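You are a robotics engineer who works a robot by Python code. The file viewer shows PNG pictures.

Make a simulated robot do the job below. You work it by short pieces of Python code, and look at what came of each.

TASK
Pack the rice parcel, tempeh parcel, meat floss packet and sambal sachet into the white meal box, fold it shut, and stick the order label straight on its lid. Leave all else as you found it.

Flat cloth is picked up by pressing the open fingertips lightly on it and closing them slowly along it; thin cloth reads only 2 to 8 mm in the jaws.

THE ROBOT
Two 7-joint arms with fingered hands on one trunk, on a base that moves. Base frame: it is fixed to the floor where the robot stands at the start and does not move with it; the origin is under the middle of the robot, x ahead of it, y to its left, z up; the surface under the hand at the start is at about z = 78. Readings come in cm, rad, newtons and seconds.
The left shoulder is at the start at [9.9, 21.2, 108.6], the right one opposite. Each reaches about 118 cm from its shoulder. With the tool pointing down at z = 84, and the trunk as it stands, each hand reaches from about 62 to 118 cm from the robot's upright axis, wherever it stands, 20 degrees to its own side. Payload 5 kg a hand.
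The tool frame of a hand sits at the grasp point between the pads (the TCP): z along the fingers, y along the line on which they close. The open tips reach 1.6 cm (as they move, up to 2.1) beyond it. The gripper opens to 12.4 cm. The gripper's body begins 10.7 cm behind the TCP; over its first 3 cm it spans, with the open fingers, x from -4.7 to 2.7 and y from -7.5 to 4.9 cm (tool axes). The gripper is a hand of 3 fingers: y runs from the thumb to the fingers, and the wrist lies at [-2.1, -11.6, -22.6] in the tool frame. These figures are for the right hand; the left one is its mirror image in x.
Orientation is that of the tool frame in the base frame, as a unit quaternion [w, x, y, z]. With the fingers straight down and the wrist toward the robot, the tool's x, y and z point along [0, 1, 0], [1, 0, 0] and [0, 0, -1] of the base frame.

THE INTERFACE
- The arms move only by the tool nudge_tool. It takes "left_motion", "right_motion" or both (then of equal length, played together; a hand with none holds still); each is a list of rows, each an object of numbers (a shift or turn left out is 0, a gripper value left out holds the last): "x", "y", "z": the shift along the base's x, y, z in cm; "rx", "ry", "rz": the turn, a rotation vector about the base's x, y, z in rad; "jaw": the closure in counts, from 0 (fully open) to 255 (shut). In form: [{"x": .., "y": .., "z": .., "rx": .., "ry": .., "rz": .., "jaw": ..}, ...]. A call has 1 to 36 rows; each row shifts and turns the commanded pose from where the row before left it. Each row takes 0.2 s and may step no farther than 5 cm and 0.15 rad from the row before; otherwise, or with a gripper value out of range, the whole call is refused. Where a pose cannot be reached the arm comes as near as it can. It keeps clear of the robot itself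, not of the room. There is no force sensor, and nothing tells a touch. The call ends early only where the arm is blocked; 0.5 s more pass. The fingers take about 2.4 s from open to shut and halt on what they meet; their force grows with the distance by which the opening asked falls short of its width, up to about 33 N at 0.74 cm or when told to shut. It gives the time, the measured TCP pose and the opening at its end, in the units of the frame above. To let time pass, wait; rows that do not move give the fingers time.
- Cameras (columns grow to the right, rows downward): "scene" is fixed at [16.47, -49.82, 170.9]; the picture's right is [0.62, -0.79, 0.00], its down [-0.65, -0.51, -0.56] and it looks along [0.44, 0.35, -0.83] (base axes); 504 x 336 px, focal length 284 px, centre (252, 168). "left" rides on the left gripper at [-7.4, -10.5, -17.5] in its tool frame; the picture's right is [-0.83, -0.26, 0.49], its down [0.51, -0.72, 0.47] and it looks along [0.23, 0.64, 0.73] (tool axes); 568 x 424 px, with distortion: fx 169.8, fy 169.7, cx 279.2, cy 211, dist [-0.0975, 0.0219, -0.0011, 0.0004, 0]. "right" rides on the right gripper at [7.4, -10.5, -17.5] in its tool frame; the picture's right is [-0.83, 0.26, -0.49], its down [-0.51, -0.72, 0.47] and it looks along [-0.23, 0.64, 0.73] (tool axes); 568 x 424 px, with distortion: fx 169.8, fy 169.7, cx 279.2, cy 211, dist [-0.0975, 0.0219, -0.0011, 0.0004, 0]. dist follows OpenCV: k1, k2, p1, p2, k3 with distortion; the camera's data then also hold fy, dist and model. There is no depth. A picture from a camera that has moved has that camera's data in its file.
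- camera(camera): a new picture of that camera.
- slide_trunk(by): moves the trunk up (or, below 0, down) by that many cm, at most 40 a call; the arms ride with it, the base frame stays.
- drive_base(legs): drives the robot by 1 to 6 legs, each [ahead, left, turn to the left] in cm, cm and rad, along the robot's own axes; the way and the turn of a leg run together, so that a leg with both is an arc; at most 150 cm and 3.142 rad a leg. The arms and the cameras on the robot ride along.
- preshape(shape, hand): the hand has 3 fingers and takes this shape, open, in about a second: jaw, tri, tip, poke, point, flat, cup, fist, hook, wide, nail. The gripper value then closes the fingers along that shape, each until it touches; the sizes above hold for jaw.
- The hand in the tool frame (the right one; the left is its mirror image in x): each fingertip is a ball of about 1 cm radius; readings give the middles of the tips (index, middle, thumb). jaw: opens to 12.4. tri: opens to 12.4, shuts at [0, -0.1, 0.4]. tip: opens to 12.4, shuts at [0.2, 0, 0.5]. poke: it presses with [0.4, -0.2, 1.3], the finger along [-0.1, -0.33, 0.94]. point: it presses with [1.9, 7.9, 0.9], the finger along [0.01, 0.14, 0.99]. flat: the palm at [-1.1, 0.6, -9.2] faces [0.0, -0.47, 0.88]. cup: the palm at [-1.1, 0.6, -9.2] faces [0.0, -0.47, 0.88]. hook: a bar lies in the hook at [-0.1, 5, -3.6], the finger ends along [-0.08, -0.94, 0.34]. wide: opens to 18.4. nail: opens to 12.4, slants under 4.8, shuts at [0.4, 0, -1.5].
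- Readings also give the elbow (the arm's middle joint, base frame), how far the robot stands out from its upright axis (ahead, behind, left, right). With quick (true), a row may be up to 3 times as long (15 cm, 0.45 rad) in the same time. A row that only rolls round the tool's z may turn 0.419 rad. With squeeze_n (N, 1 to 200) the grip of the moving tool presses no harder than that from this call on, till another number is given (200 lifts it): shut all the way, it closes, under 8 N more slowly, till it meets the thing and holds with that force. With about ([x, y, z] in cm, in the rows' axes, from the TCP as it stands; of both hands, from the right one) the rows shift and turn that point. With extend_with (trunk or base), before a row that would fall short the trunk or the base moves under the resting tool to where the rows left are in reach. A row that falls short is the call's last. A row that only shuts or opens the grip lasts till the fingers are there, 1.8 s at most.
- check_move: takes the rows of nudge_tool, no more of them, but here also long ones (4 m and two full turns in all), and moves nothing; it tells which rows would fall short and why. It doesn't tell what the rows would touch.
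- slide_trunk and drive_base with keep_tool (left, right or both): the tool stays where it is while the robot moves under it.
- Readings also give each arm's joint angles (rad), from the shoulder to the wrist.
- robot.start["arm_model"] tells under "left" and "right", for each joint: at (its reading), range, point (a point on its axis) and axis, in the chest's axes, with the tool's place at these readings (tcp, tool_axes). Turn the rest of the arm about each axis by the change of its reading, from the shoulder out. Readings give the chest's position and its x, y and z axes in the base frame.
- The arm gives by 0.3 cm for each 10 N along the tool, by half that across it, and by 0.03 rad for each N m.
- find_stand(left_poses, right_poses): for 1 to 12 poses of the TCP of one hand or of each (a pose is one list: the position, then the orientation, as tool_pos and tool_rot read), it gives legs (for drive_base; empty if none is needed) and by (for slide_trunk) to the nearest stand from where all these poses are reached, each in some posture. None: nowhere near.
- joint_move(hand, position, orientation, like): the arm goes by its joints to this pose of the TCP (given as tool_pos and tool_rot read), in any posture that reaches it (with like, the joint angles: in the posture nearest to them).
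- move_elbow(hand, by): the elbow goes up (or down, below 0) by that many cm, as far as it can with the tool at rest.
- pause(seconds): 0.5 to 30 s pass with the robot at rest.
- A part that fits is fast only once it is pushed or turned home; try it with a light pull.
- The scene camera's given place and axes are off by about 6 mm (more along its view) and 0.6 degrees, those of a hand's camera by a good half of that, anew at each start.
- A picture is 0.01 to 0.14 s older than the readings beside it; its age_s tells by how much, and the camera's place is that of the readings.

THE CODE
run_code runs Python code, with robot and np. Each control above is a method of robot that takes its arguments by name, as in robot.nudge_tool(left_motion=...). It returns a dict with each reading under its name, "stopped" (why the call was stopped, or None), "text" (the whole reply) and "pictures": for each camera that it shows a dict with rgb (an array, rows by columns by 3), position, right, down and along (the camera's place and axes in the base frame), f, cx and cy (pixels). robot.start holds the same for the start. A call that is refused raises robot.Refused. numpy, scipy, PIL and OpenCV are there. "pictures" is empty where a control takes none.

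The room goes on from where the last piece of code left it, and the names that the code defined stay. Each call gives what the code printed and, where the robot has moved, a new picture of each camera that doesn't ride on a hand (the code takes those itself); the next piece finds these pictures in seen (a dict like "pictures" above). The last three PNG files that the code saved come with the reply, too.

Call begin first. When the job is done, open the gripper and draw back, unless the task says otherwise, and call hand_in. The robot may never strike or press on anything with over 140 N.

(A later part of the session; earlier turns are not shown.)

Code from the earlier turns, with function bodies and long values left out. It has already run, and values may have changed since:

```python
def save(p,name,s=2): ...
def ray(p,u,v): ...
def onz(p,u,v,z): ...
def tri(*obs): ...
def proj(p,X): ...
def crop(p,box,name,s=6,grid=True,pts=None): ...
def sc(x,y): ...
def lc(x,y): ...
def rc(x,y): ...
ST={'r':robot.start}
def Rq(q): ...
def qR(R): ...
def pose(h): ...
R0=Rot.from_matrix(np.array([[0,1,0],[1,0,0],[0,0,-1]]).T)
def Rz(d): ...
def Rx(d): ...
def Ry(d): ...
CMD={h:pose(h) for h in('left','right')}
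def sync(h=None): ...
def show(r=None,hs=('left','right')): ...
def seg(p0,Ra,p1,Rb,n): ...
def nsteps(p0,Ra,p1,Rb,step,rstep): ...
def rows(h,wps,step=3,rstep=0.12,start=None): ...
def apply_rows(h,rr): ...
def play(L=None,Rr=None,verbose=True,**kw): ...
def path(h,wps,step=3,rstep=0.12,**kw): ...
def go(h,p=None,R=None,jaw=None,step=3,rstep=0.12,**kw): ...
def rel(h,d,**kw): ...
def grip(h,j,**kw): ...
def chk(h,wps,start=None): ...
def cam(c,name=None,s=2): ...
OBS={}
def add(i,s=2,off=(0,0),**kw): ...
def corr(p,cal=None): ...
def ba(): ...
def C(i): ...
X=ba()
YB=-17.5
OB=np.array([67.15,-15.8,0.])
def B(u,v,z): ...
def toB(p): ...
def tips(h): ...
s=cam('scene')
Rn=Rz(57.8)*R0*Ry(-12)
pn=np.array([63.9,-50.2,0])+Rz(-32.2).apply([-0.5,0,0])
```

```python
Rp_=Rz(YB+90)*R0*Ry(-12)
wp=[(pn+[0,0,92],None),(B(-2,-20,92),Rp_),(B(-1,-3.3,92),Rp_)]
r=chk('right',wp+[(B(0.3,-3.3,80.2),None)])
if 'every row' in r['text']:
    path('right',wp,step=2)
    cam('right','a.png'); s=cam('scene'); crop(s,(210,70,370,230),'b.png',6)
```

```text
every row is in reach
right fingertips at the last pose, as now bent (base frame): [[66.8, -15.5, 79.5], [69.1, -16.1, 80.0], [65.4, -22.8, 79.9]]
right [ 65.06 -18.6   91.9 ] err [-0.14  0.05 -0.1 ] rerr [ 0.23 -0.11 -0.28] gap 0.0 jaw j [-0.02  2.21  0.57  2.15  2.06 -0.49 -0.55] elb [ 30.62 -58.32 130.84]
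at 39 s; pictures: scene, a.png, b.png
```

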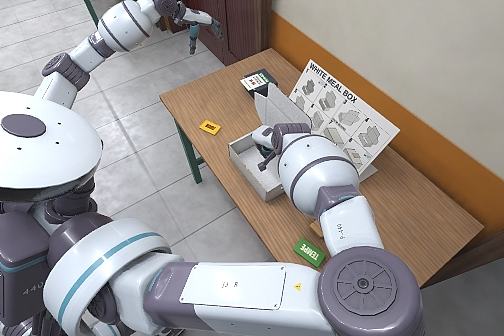

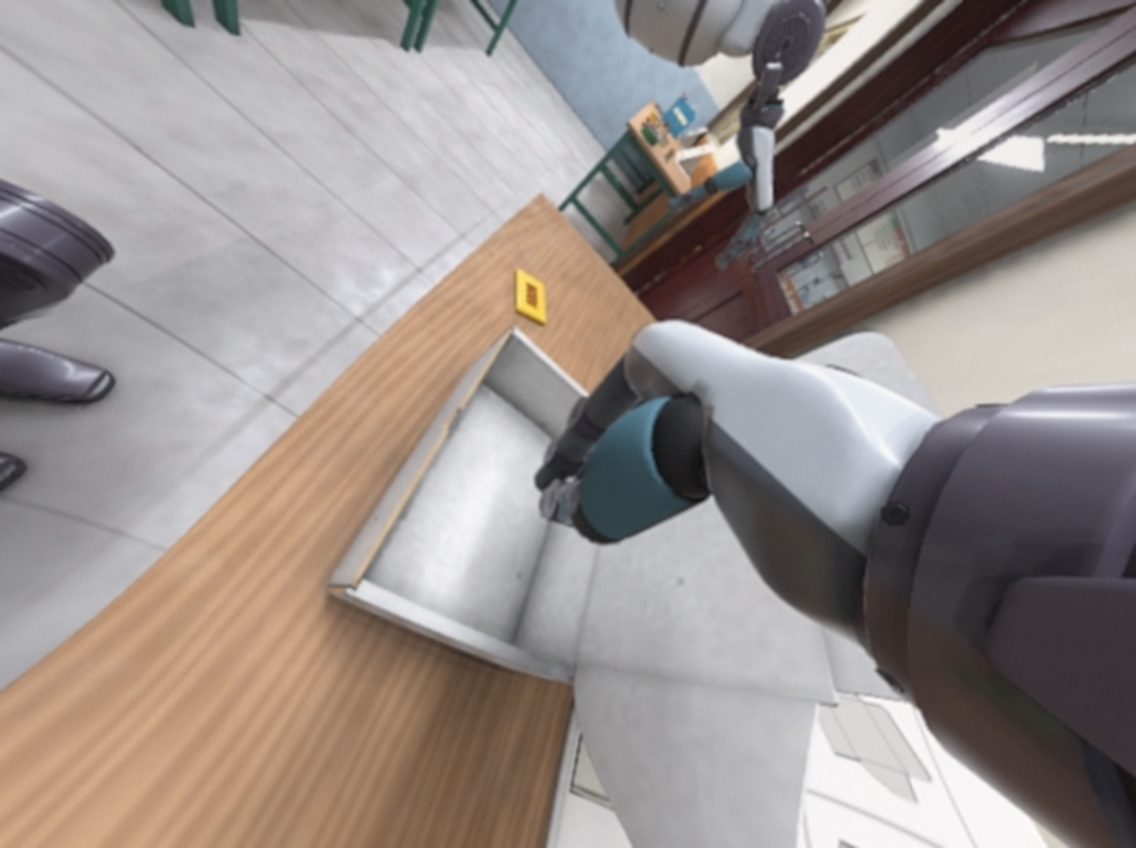

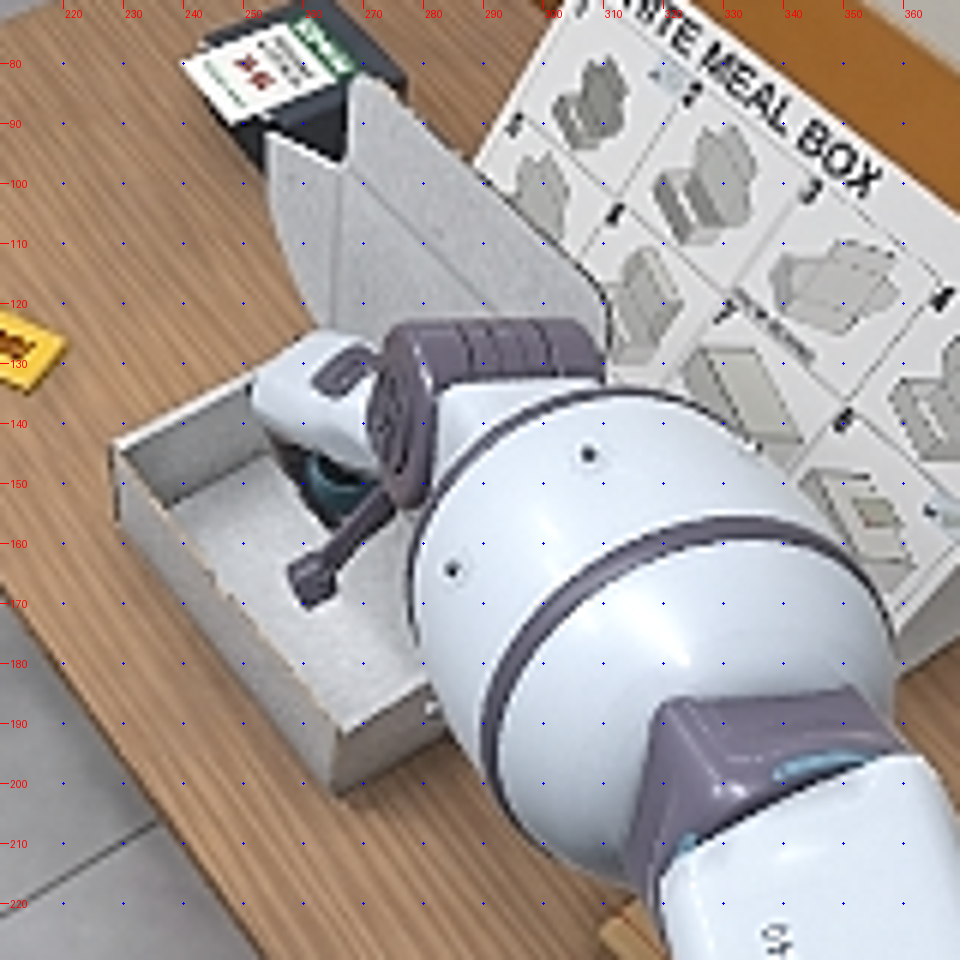

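```python
path('right',[(B(-2,-20,95),None,0),((66,-58,96),Rz(30)*Ry(8)*R0,0)],step=3)
p=cam('right','a.png'); s=cam('scene'); crop(s,(260,170,400,290),'b.png',7); print(p['id'],s['id'])
```

```text
right [ 66.17 -58.07  95.89] err [ 0.17 -0.07 -0.11] rerr [ 0.31 -0.2  -0.54] gap 11.88 jaw j [ 0.34  1.74  0.38  1.68  1.93 -1.15 -0.38] elb [ 15.79 -68.22 116.69]
18 19
at 42 s; pictures: scene, a.png, b.png
```

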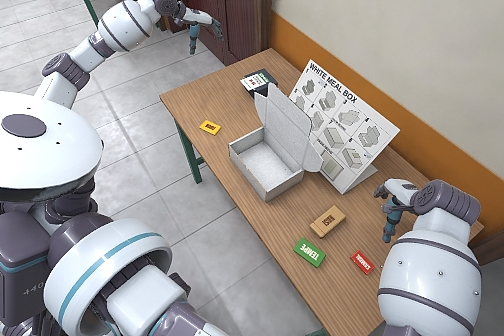

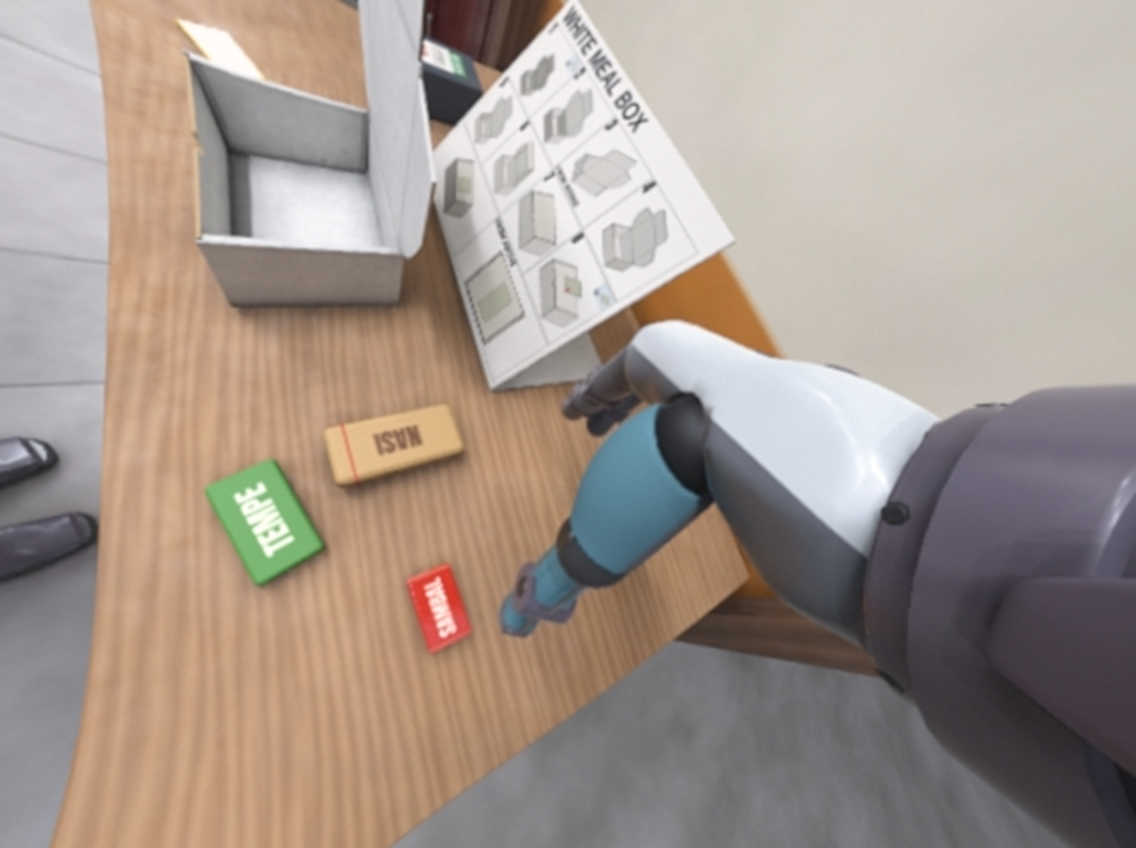

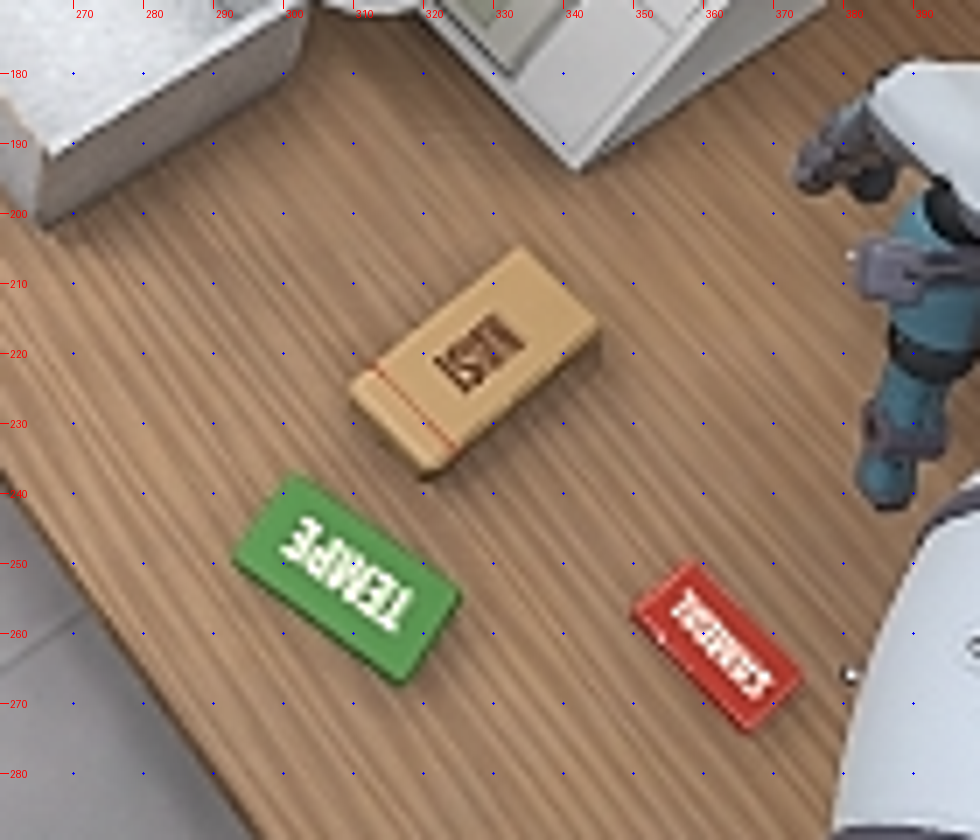

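```python
def rect(p,pix,z,s=1,off=(0,0)):
    Q=np.array([onz(p,off[0]+x/s-.5,off[1]+y/s-.5,z) for x,y in pix]); e1=(Q[1]-Q[0]+Q[2]-Q[3])/2; e2=(Q[3]-Q[0]+Q[2]-Q[1])/2
    o=(Q.mean(0),np.linalg.norm(e1),np.degrees(np.arctan2(e1[1],e1[0])),np.linalg.norm(e2),np.degrees(np.arctan2(e2[1],e2[0]))); print(*o); return o
a=rect(C(19),[(348,390),(520,244),(603,323),(428,475)],80.1,7,(260,170))
b=rect(C(18),[(323,426),(448,403),(465,450),(337,484)],80.1,2)
pn=(a[0]+b[0])/2*[1,1,0]; yn=(a[2]+b[2])/2
Rn=Rz(yn+90)*R0
path('right',[(pn+[0,0,90],Rn,70),(pn+[0,0,82],Rn,70)],step=2.5)
for z in (80.2,79.8,79.5,79.2,78.9):
    go('right',pn+[0,0,z],step=1,verbose=False); p,R=pose('right'); print(z,p-CMD['right'][0],np.degrees((R*Rn.inv()).as_rotvec()),ST['r']['right_fingertips'],tips('right')[:,2])
    if p[2]-z>0.35: break
cam('right','a.png');
```

```text
[ 62.59 -46.2   80.1 ] 12.271920494119227 -12.729858511686594 5.397809865609013 -103.50871840003529
[ 62.76 -46.05  80.1 ] 12.202033178578827 -14.255992746995405 5.692871703314846 -103.59987479936785
right [ 62.46 -45.87  81.6 ] err [-0.21  0.25 -0.4 ] rerr [ 0.31 -0.27 -0.29] gap 8.96 jaw j [-0.07  1.79  0.46  1.78  2.34 -1.02 -1.29] elb [ 20.2  -67.1  115.94]
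80.2 [-0.03 -0.07 -0.14] [ 0.31 -0.27 -0.4 ] [[0.83, 5.54, 0.44], [-1.6, 5.35, 0.44], [-0.04, -5.51, 0.27]] [79.65 79.66 79.75]
79.8 [-0.16  0.1  -0.21] [ 0.34 -0.04 -0.29] [[0.83, 5.54, 0.44], [-1.6, 5.35, 0.44], [-0.04, -5.51, 0.27]] [79.18 79.18 79.29]
79.5 [-0.03 -0.04 -0.04] [ 0.31 -0.27 -0.29] [[0.83, 5.54, 0.44], [-1.5, 5.48, 0.42], [-0.04, -5.51, 0.27]] [79.05 79.08 79.15]
79.2 [-0.07  0.02  0.42] [ 0.4  -0.51 -0.4 ] [[0.83, 5.54, 0.44], [-1.43, 5.41, 0.49], [-0.02, -5.63, 0.28]] [79.22 79.19 79.29]
at 48 s; pictures: scene, a.png
```

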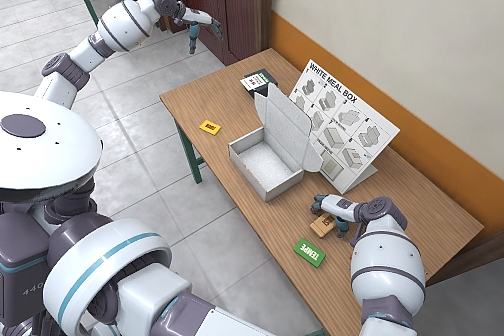

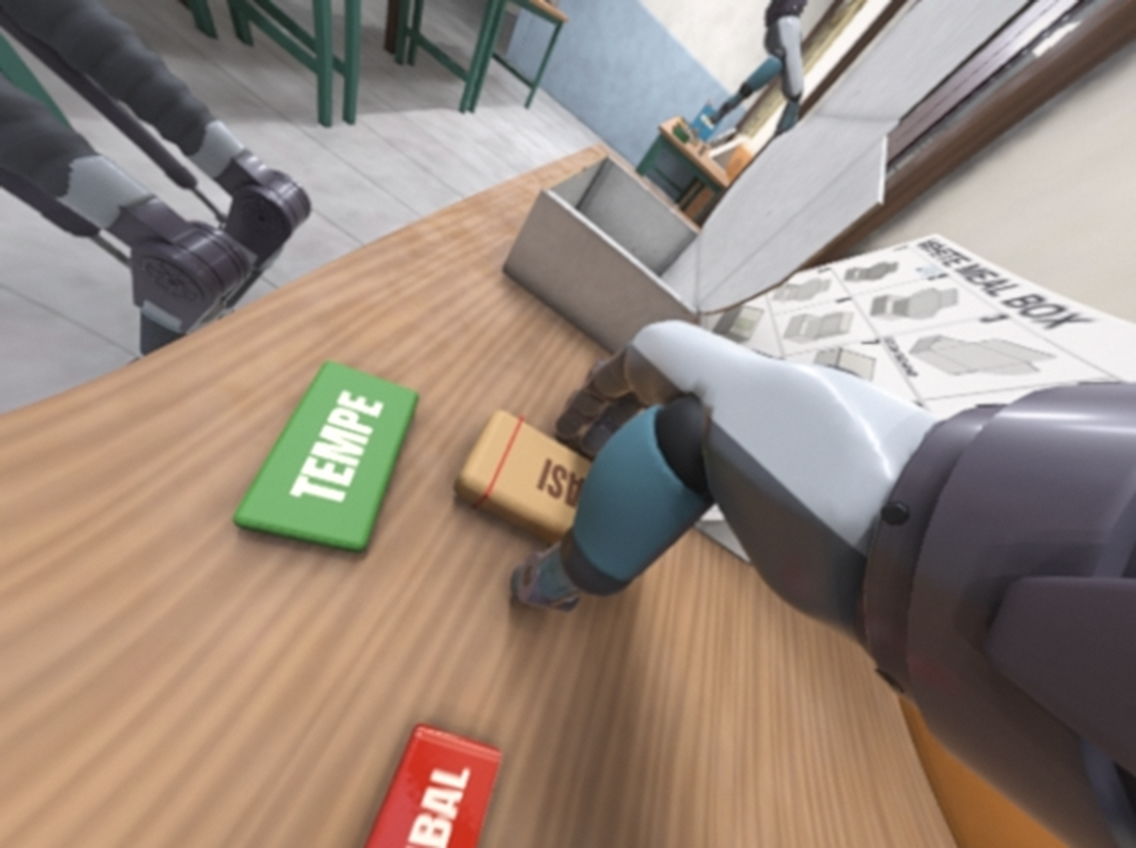

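```python
Rn2=Rn*Rx(-1)
print((Rn2.apply([0,-3.8,0.3])))
go('right',pn+[0,0,79.6],Rn2,step=1)
grip('right',255,squeeze_n=15); r=robot.pause(seconds=0.6); ST['r']=r; print(r['right_finger_gap'],r['right_fingertips'],tips('right'))
go('right',pn+[0,0,81.6],step=0.7); print(ST['r']['right_fingertips'])
for i in range(3):
    r=robot.pause(seconds=1.0); ST['r']=r; print(r['right_finger_gap'],r['right_fingertips'])
p=cam('right'); crop(p,(200,170,330,320),'a.png',7)
```

```text
[-0.89 -3.69 -0.37]
right [ 62.78 -46.25  79.53] err [ 0.11 -0.13 -0.07] rerr [-0.08  0.01 -0.29] gap 9.02 jaw j [-0.12  1.8   0.46  1.76  2.37 -0.99 -1.34] elb [ 20.59 -67.45 115.56]
right [ 62.76 -46.28  79.55] err [ 0.09 -0.16 -0.05] rerr [-0.29  0.16 -0.29] gap 7.6 jaw j [-0.12  1.8   0.46  1.76  2.37 -0.99 -1.33] elb [ 21.16 -67.46 115.58]
6.04 [[0.88, 3.76, 0.51], [-1.48, 3.7, 0.49], [0.02, -4.37, 0.44]] [[ 62.59 -42.34  79.24]
 [ 64.87 -42.96  79.25]
 [ 61.49 -50.44  79.23]]
right [ 62.63 -46.06  81.63] err [-0.04  0.06  0.03] rerr [ 0.28  0.09 -0.51] gap 5.01 jaw j [-0.08  1.79  0.47  1.76  2.36 -1.02 -1.31] elb [ 20.12 -67.34 115.73]
[[0.79, 3.33, 0.57], [-1.46, 3.53, 0.49], [-0.05, -3.89, 0.38]]
5.01 [[0.79, 3.33, 0.57], [-1.46, 3.53, 0.49], [-0.05, -3.89, 0.38]]
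5.01 [[0.79, 3.33, 0.57], [-1.46, 3.53, 0.49], [-0.05, -3.89, 0.38]]
5.01 [[0.79, 3.33, 0.57], [-1.46, 3.53, 0.49], [-0.05, -3.89, 0.38]]
at 54 s; pictures: scene, a.png
```

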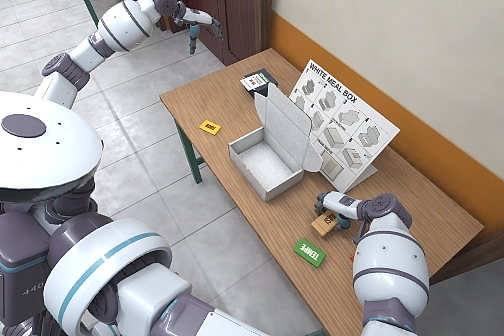

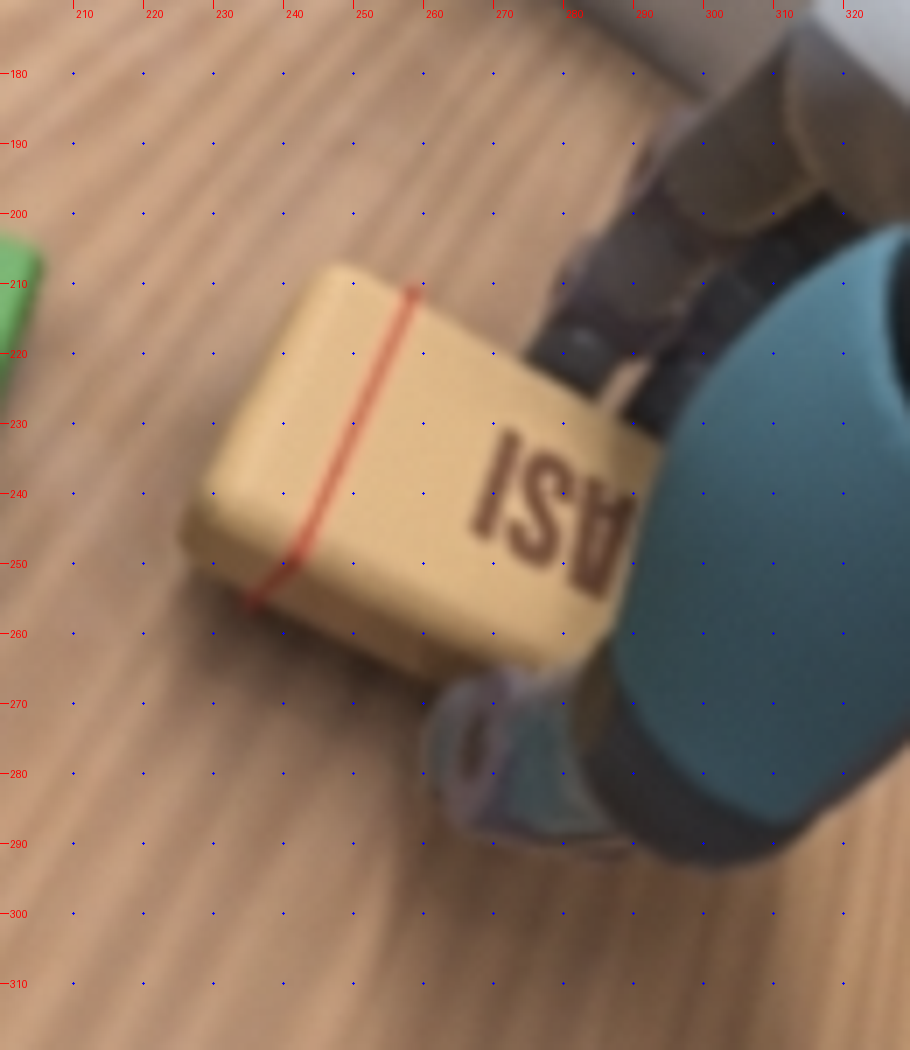

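```python
Rp_=Rz(YB+90)*R0*Ry(-5)
for w in [(B(-1.5,-27,82.5),Rp_),(B(-1.5,-25,89.5),Rp_),(B(-1.5,-15,89.5),Rp_),(B(-1,-3.3,89.5),Rp_)]:
    r=go('right',*w,step=1.2,rstep=0.04)
    if r['right_finger_gap']<4.6: print('slipping'); break
cam('right','a.png'); s=cam('scene'); crop(s,(210,70,370,230),'b.png',6)
```

```text
right [ 57.44 -41.16  82.38] err [-0.16 -0.06 -0.12] rerr [ 0.28 -0.26 -0.22] gap 5.01 jaw j [ 0.12  1.56  0.44  2.05  1.99 -1.02 -0.97] elb [ 13.22 -69.15 107.63]
right [ 58.01 -39.12  89.62] err [-0.19  0.07  0.12] rerr [ 0.28 -0.26 -0.22] gap 5.0 jaw j [ 0.19  1.62  0.49  2.06  2.06 -1.08 -0.88] elb [ 14.39 -68.89 111.26]
right [ 61.09 -29.63  89.44] err [-0.12  0.02 -0.06] rerr [ 0.29 -0.15 -0.22] gap 4.95 jaw j [ 0.04  1.9   0.52  2.11  2.15 -0.78 -0.79] elb [ 22.04 -65.59 121.22]
right [ 65.14 -18.59  89.53] err [-0.06  0.06  0.03] rerr [ 0.18 -0.13 -0.23] gap 4.95 jaw j [-0.12  2.2   0.62  2.08  2.2  -0.56 -0.66] elb [ 32.46 -58.67 128.62]
at 63 s; pictures: scene, a.png, b.png
```

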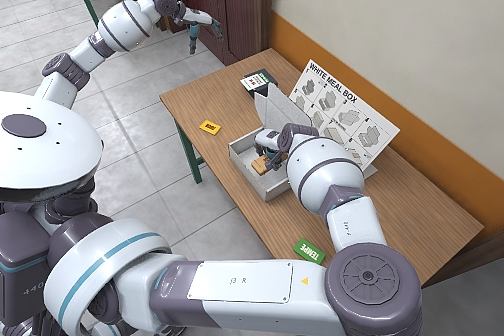

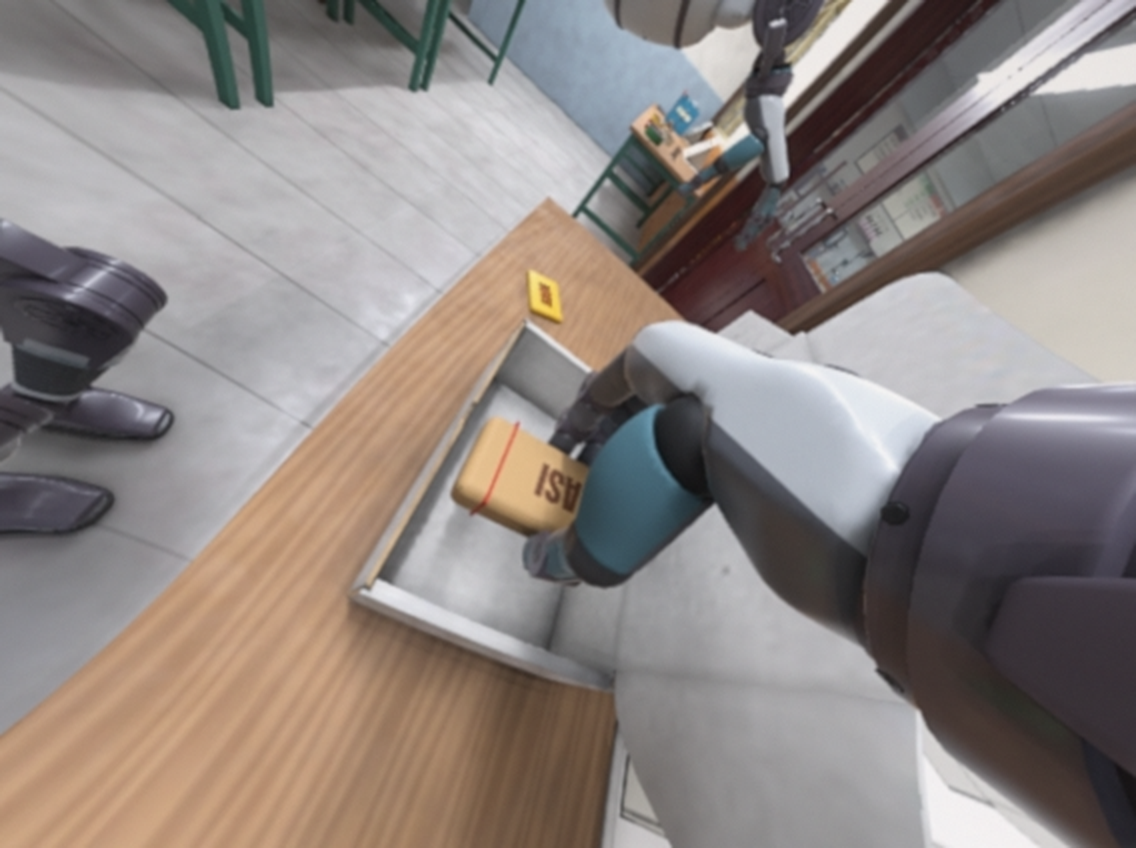

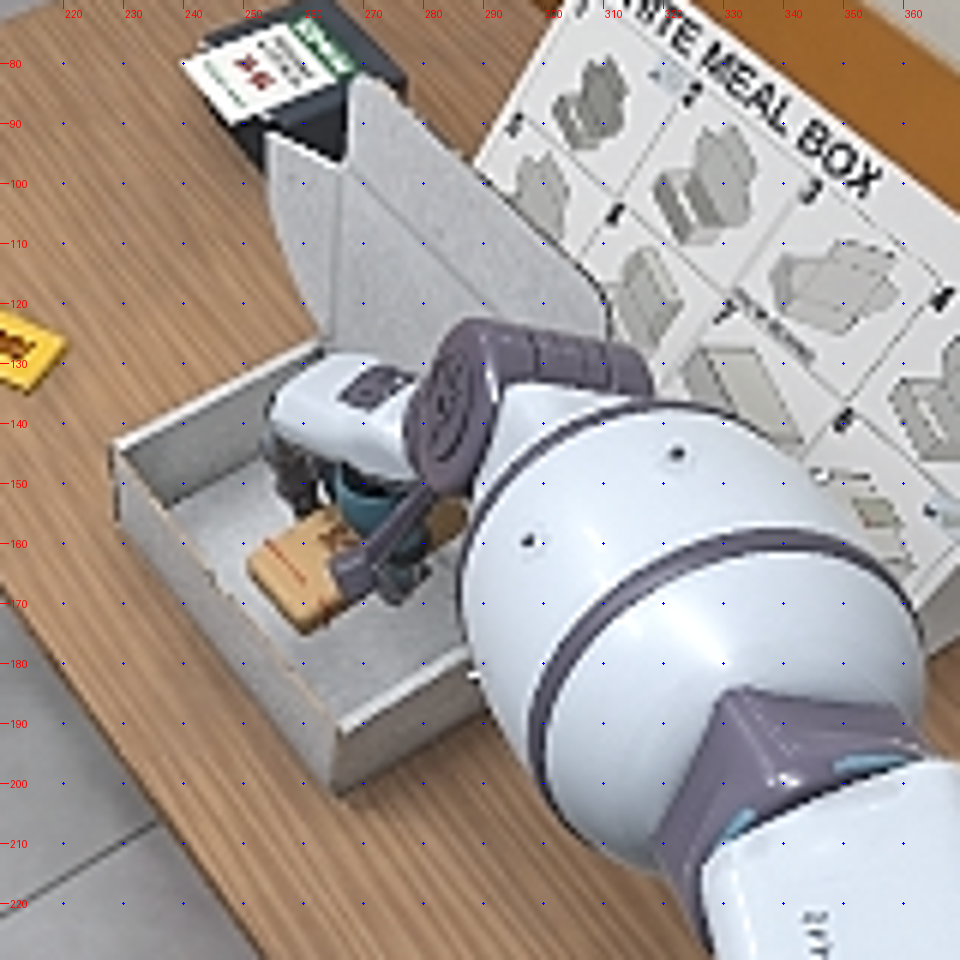

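```python
path('right',[(B(0,-3.0,86),None),(B(0.8,-3.0,82.5),None)],step=1.2)
cam('right','a.png')
go('right',B(0.8,-3.0,80.3),step=0.8)
grip('right',110)
path('right',[(B(0.5,-3.0,84),None),(B(-1.5,-3.0,92),None)],step=1.5)
cam('right','b.png');
```

```text
right [ 67.07 -18.72  82.36] err [ 0.06  0.18 -0.14] rerr [ 0.29 -0.15 -0.22] gap 4.97 jaw j [-0.28  2.23  0.62  2.03  2.16 -0.45 -0.71] elb [ 35.61 -57.41 125.86]
right [ 66.87 -18.94  80.22] err [-0.14 -0.04 -0.08] rerr [ 0.32  0.08 -0.11] gap 5.02 jaw j [-0.31  2.23  0.61  2.03  2.15 -0.42 -0.71] elb [ 36.82 -57.49 125.16]
right [ 66.87 -18.97  80.19] err [-0.14 -0.07 -0.11] rerr [ 0.26 -0.38 -0.22] gap 7.15 jaw j [-0.31  2.24  0.61  2.03  2.14 -0.42 -0.71] elb [ 36.55 -57.76 125.06]
right [ 64.68 -17.97  91.92] err [-0.14  0.24 -0.08] rerr [ 0.26 -0.38 -0.22] gap 7.16 jaw j [-0.07  2.2   0.63  2.09  2.23 -0.58 -0.65] elb [ 31.7  -58.53 129.42]
at 69 s; pictures: scene, a.png, b.png
```

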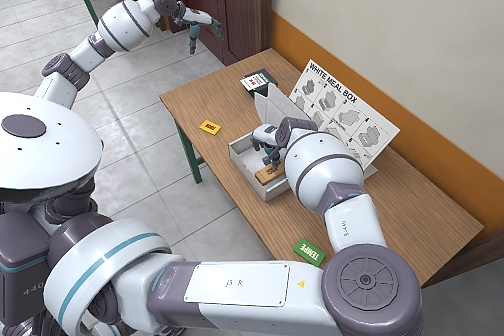

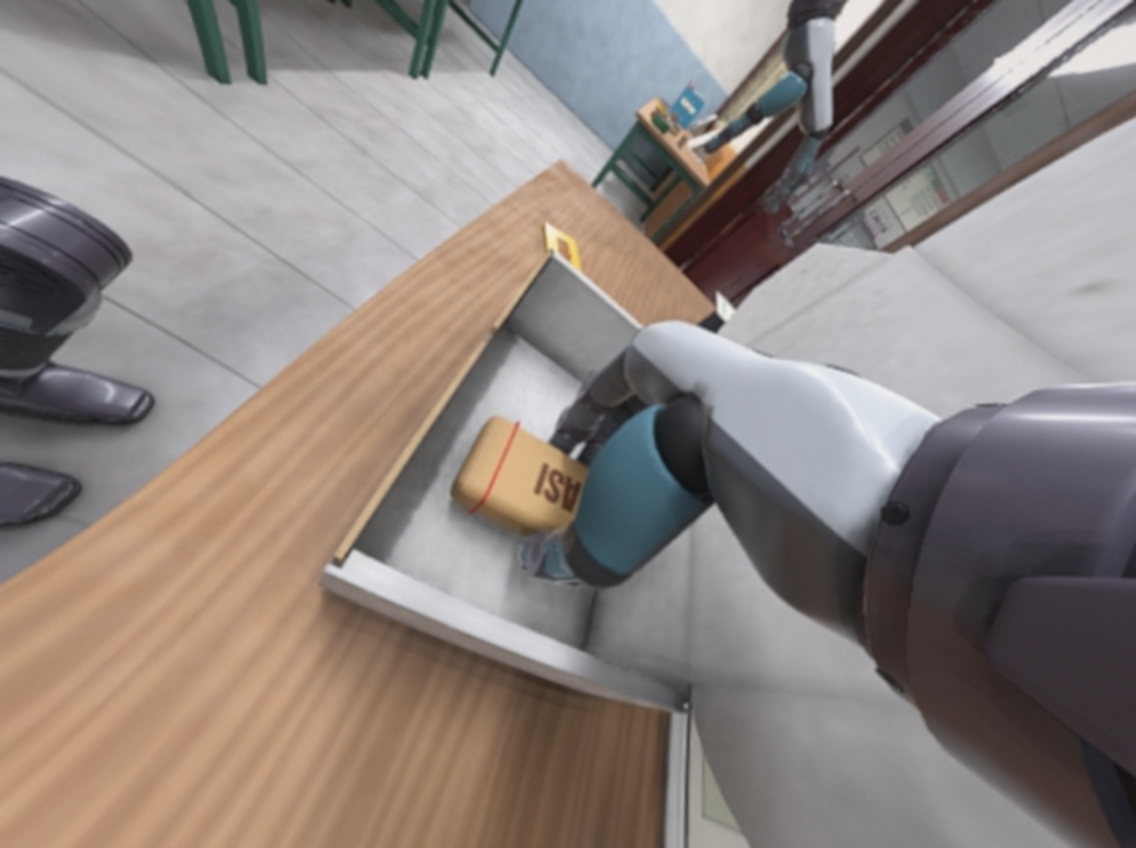

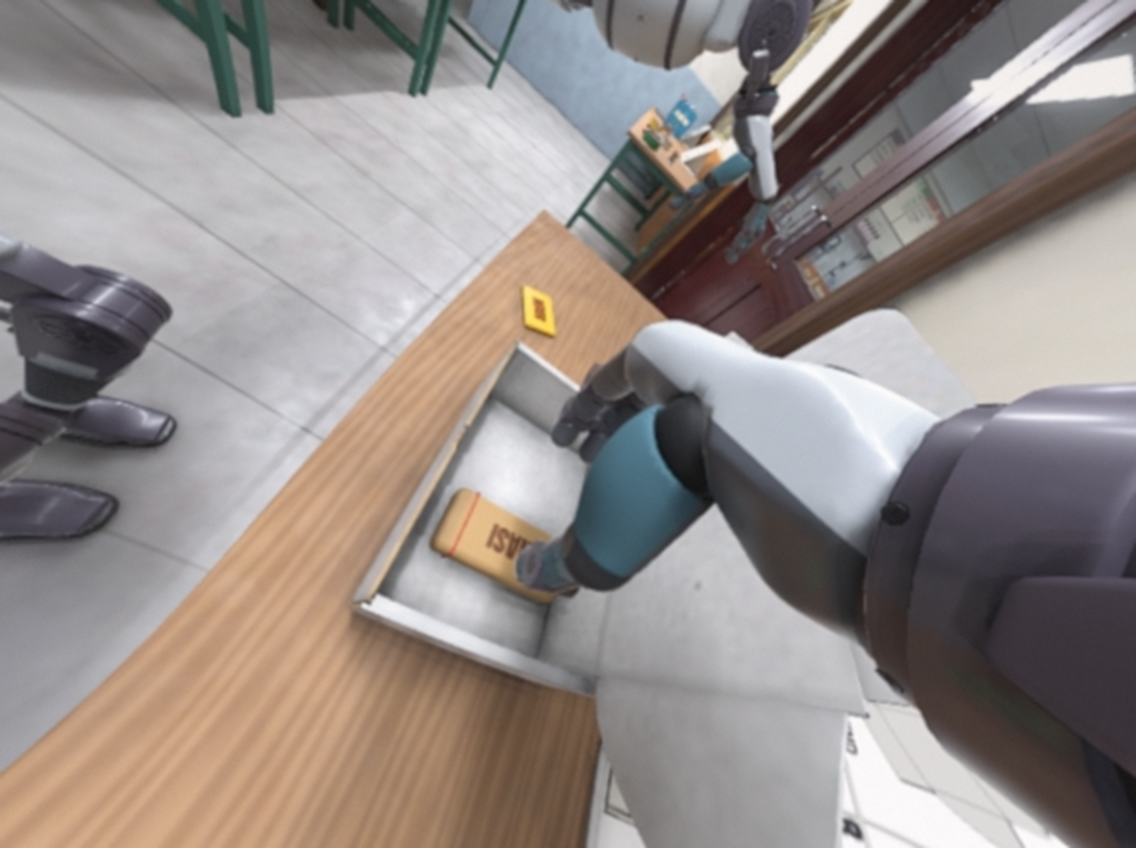

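```python
path('right',[(B(-4,-18,93),None),((54,-47,92),Rz(20)*R0),((50.2,-46.9,88),R0)],step=3)
r=robot.preshape(shape='nail',hand='right'); ST['r']=r
for j in (0,60,100,120,140,160,180,220,255,110):
    r=grip('right',j,verbose=False); print(j,r['right_finger_gap'],r['right_fingertips'])
    if j==160: p=cam('right'); crop(p,(180,150,380,350),'b.png',5)
p=cam('right','a.png')
```

```text
right [ 50.04 -46.88  87.94] err [-0.16  0.02 -0.06] rerr [-0.   -0.32 -0.32] gap 7.21 jaw j [ 0.21  1.05  0.79  2.41  1.16 -1.53  0.42] elb [  3.54 -64.23  87.74]
0 11.79 [[0.09, 7.17, 0.27], [-1.32, -0.52, -5.68], [0.05, -7.22, 0.19]]
60 9.29 [[-0.01, 5.69, 0.47], [-1.25, -0.41, -5.6], [0.0, -5.81, 0.48]]
100 7.41 [[0.02, 4.65, 0.51], [-1.25, -0.41, -5.6], [0.08, -4.9, 0.37]]
120 6.86 [[0.13, 3.55, 0.03], [-1.23, -0.38, -6.0], [0.11, -3.72, 0.16]]
140 5.63 [[0.2, 3.85, -0.86], [-1.23, -0.51, -5.62], [0.24, -3.92, -0.89]]
160 4.58 [[0.33, 3.29, -1.49], [-1.27, -0.44, -5.75], [0.35, -3.34, -1.62]]
180 3.73 [[0.45, 2.8, -1.45], [-1.31, -0.37, -5.58], [0.35, -2.93, -1.68]]
220 1.65 [[0.49, 1.8, -1.34], [-1.24, -0.48, -5.69], [0.32, -2.0, -1.56]]
255 0.0 [[0.68, 0.68, -1.51], [-1.32, -0.37, -5.76], [0.31, -0.94, -1.67]]
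110 7.08 [[-0.01, 4.42, 0.39], [-1.35, -0.37, -5.74], [-0.01, -4.5, 0.4]]
at 86 s; pictures: scene, b.png, a.png
```

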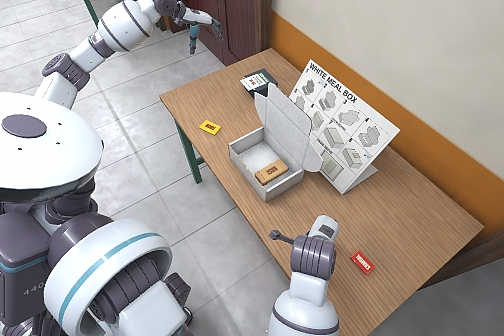

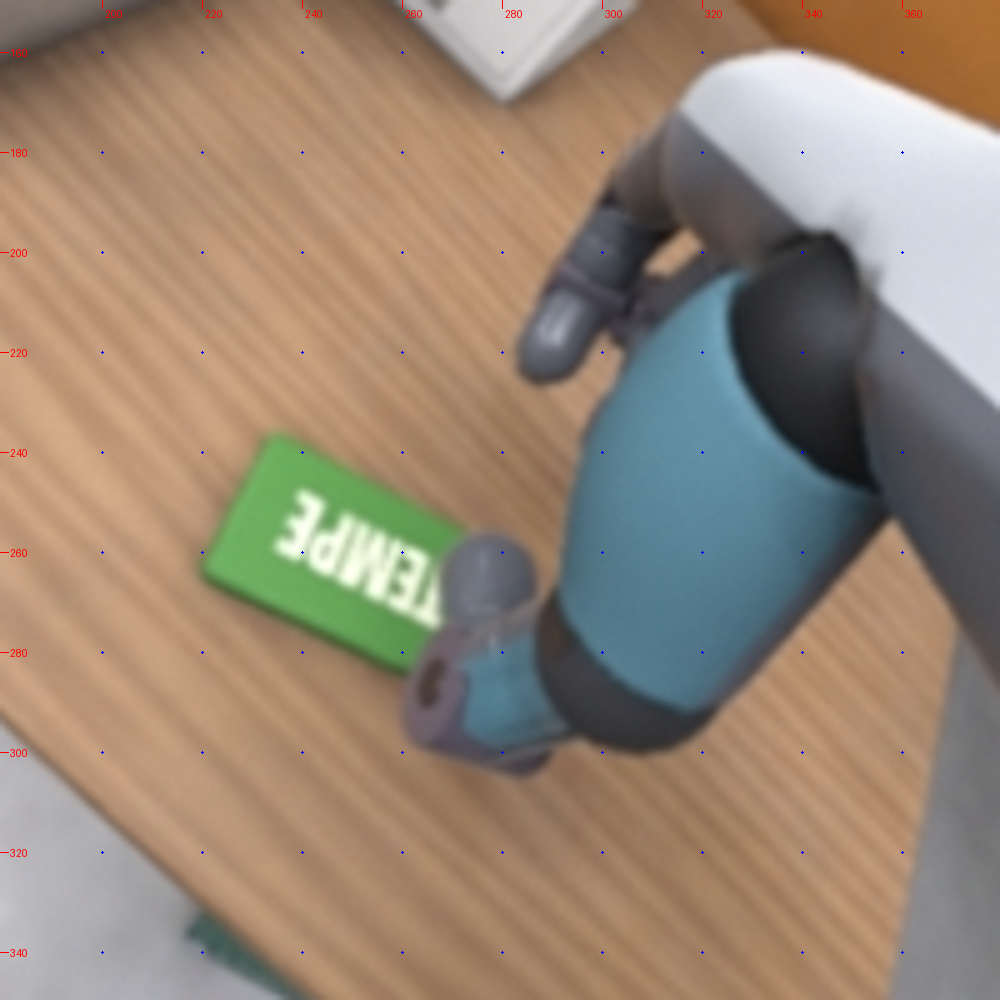

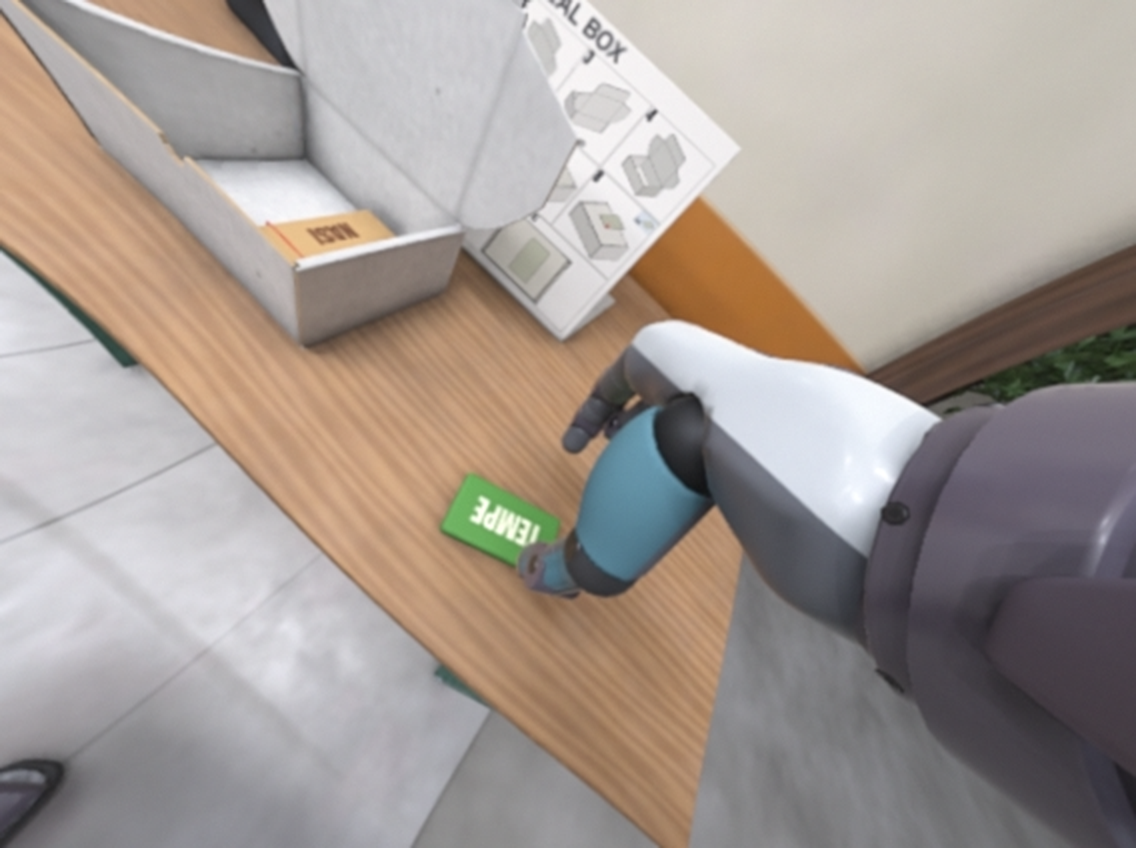

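```python
r=robot.preshape(shape='jaw',hand='right'); ST['r']=r
grip('right',95)
pt=np.array([50.16,-46.88,0])+[0,0.3,0]
Rt=R0*Rx(-1)
go('right',pt+[0,0,81],Rt,step=2)
go('right',pt+[0,0,79.72],step=0.6); print(tips('right'))
p=cam('right'); crop(p,(190,170,330,320),'a.png',6)
grip('right',255,squeeze_n=9); r=robot.pause(seconds=0.8); ST['r']=r; print(r['right_finger_gap'],r['right_fingertips'],tips('right'))
go('right',pt+[0,0,81.7],step=0.6); print(ST['r']['right_fingertips'])
for i in range(2):
    r=robot.pause(seconds=1.0); ST['r']=r; print(r['right_finger_gap'],r['right_fingertips'])
p=cam('right'); crop(p,(190,170,330,320),'b.png',6)
```

```text
right [ 50.05 -46.89  87.96] err [-0.15  0.01 -0.04] rerr [-0.08 -0.24 -0.32] gap 7.72 jaw j [ 0.21  1.05  0.79  2.41  1.16 -1.53  0.42] elb [  3.14 -63.82  87.79]
right [ 49.89 -46.67  80.98] err [-0.27 -0.09 -0.02] rerr [ 0.    0.03 -0.16] gap 7.72 jaw j [ 0.14  0.95  0.7   2.41  1.02 -1.43  0.37] elb [  0.03 -61.44  84.17]
right [ 50.11 -46.52  79.8 ] err [-0.05  0.06  0.08] rerr [ 0.16  0.03 -0.32] gap 7.72 jaw j [ 0.13  0.93  0.68  2.41  0.99 -1.41  0.36] elb [ -0.35 -61.03  83.71]
[[ 55.03 -45.74  79.36]
 [ 55.08 -48.04  79.41]
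 [ 45.15 -46.52  79.33]]
right [ 50.12 -46.52  79.82] err [-0.04  0.06  0.1 ] rerr [ 0.    0.03 -0.32] gap 4.91 jaw j [ 0.13  0.93  0.68  2.41  0.99 -1.41  0.36] elb [ -0.16 -61.07  83.83]
4.91 [[0.85, 3.29, 0.5], [-1.59, 3.41, 0.49], [-0.01, -3.73, 0.43]] [[ 53.42 -45.69  79.38]
 [ 53.53 -48.13  79.39]
 [ 46.4  -46.53  79.33]]
right [ 50.15 -46.7   81.66] err [-0.01 -0.12 -0.04] rerr [ 0.16  0.03 -0.32] gap 4.87 jaw j [ 0.15  0.96  0.71  2.41  1.03 -1.44  0.38] elb [  0.47 -61.44  84.59]
[[0.85, 3.29, 0.5], [-1.55, 3.34, 0.44], [-0.01, -3.73, 0.43]]
4.87 [[0.85, 3.29, 0.5], [-1.55, 3.34, 0.44], [-0.01, -3.73, 0.43]]
4.87 [[0.85, 3.29, 0.5], [-1.55, 3.34, 0.44], [-0.01, -3.73, 0.43]]
at 97 s; pictures: scene, a.png, b.png
```

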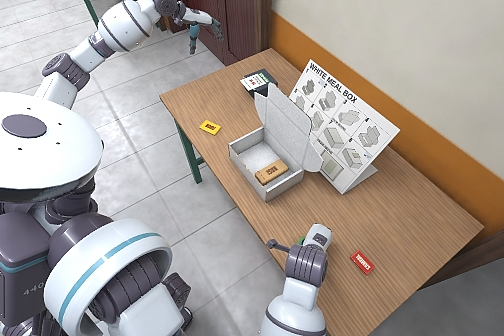

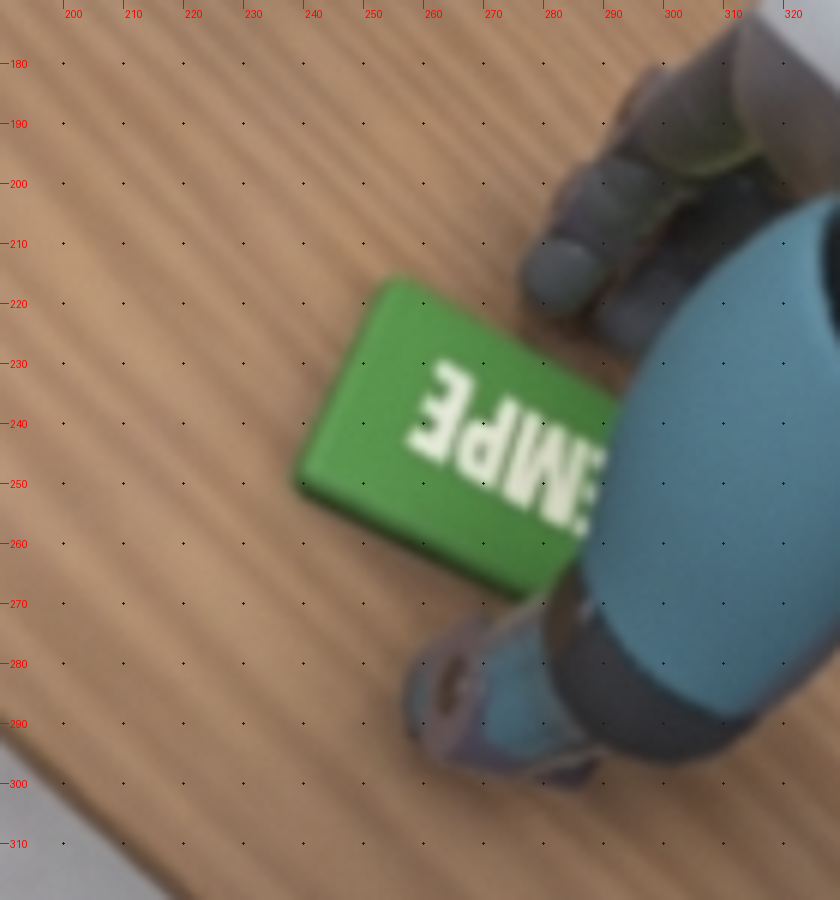

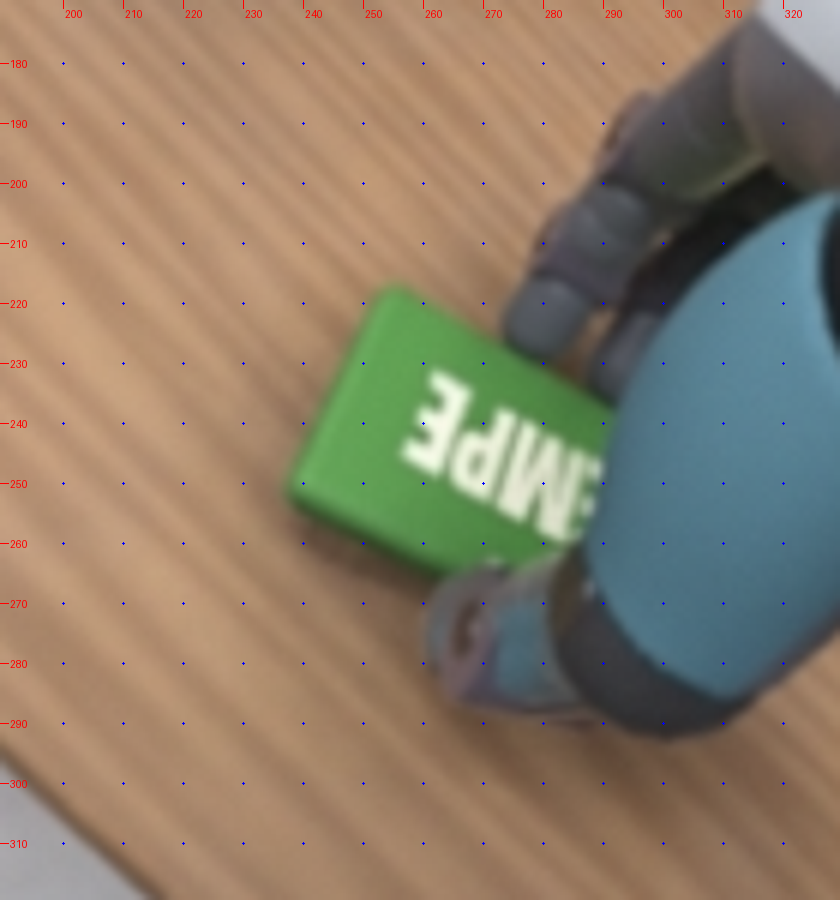

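```python
def carry(h,wps,mingap,step=1.2,rstep=0.05):
    for w in wps:
        r=go(h,*w,step=step,rstep=rstep)
        if r[h+'_finger_gap']<mingap: print('SLIPPING'); return False
    return True
Rp_=Rz(YB+90)*R0*Ry(-4)
r=chk('right',[((55,-45,82),Rz(35)*R0),(B(-1.5,-27,82.5),Rp_),(B(-1.5,-25,89.5),Rp_),(B(-1,4.6,89.5),Rp_),(B(0.8,4.6,80.3),Rp_)])
if 'every row' in r['text']:
    carry('right',[((55,-45,82),Rz(35)*R0),(B(-1.5,-27,82.5),Rp_),(B(-1.5,-22,89.5),Rp_),(B(-1.5,-8,89.5),Rp_),(B(0,4.6,89.5),Rp_)],4.5)
    cam('right','a.png'); s=cam('scene'); crop(s,(210,70,370,230),'b.png',6)
```

```text
every row is in reach
right fingertips at the last pose, as now bent (base frame): [[69.4, -8.2, 79.8], [71.7, -9.0, 79.9], [68.0, -15.1, 79.9]]
right [ 54.9  -44.91  81.9 ] err [-0.1   0.09 -0.1 ] rerr [ 0.1  -0.31 -0.44] gap 4.95 jaw j [ 0.26  1.14  0.55  2.19  1.46 -1.28 -0.23] elb [  6.22 -65.19  90.48]
right [ 57.53 -41.09  82.46] err [-0.07  0.01 -0.04] rerr [ 0.39 -0.01 -0.22] gap 4.93 jaw j [ 0.63  1.38  0.05  2.03  1.87 -1.22 -0.89] elb [ 13.57 -67.87  99.53]
right [ 58.99 -36.34  89.55] err [-0.11 -0.01  0.05] rerr [ 0.41  0.11 -0.34] gap 4.89 jaw j [ 1.05  1.28 -0.18  2.07  1.82 -1.37 -0.69] elb [ 18.64 -66.59  97.61]
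right [ 63.1  -22.95  89.63] err [-0.21  0.03  0.13] rerr [ 0.39 -0.01 -0.34] gap 4.9 jaw j [ 1.38  0.97 -0.45  2.1   1.58 -1.49 -0.41] elb [ 31.44 -59.86  90.22]
right [ 68.51 -11.5   89.66] err [-0.02 -0.09  0.16] rerr [ 0.41  0.11 -0.22] gap 4.94 jaw j [ 1.54  0.72 -0.62  2.    1.4  -1.53 -0.29] elb [ 41.03 -51.02  87.68]
at 111 s; pictures: scene, a.png, b.png
```

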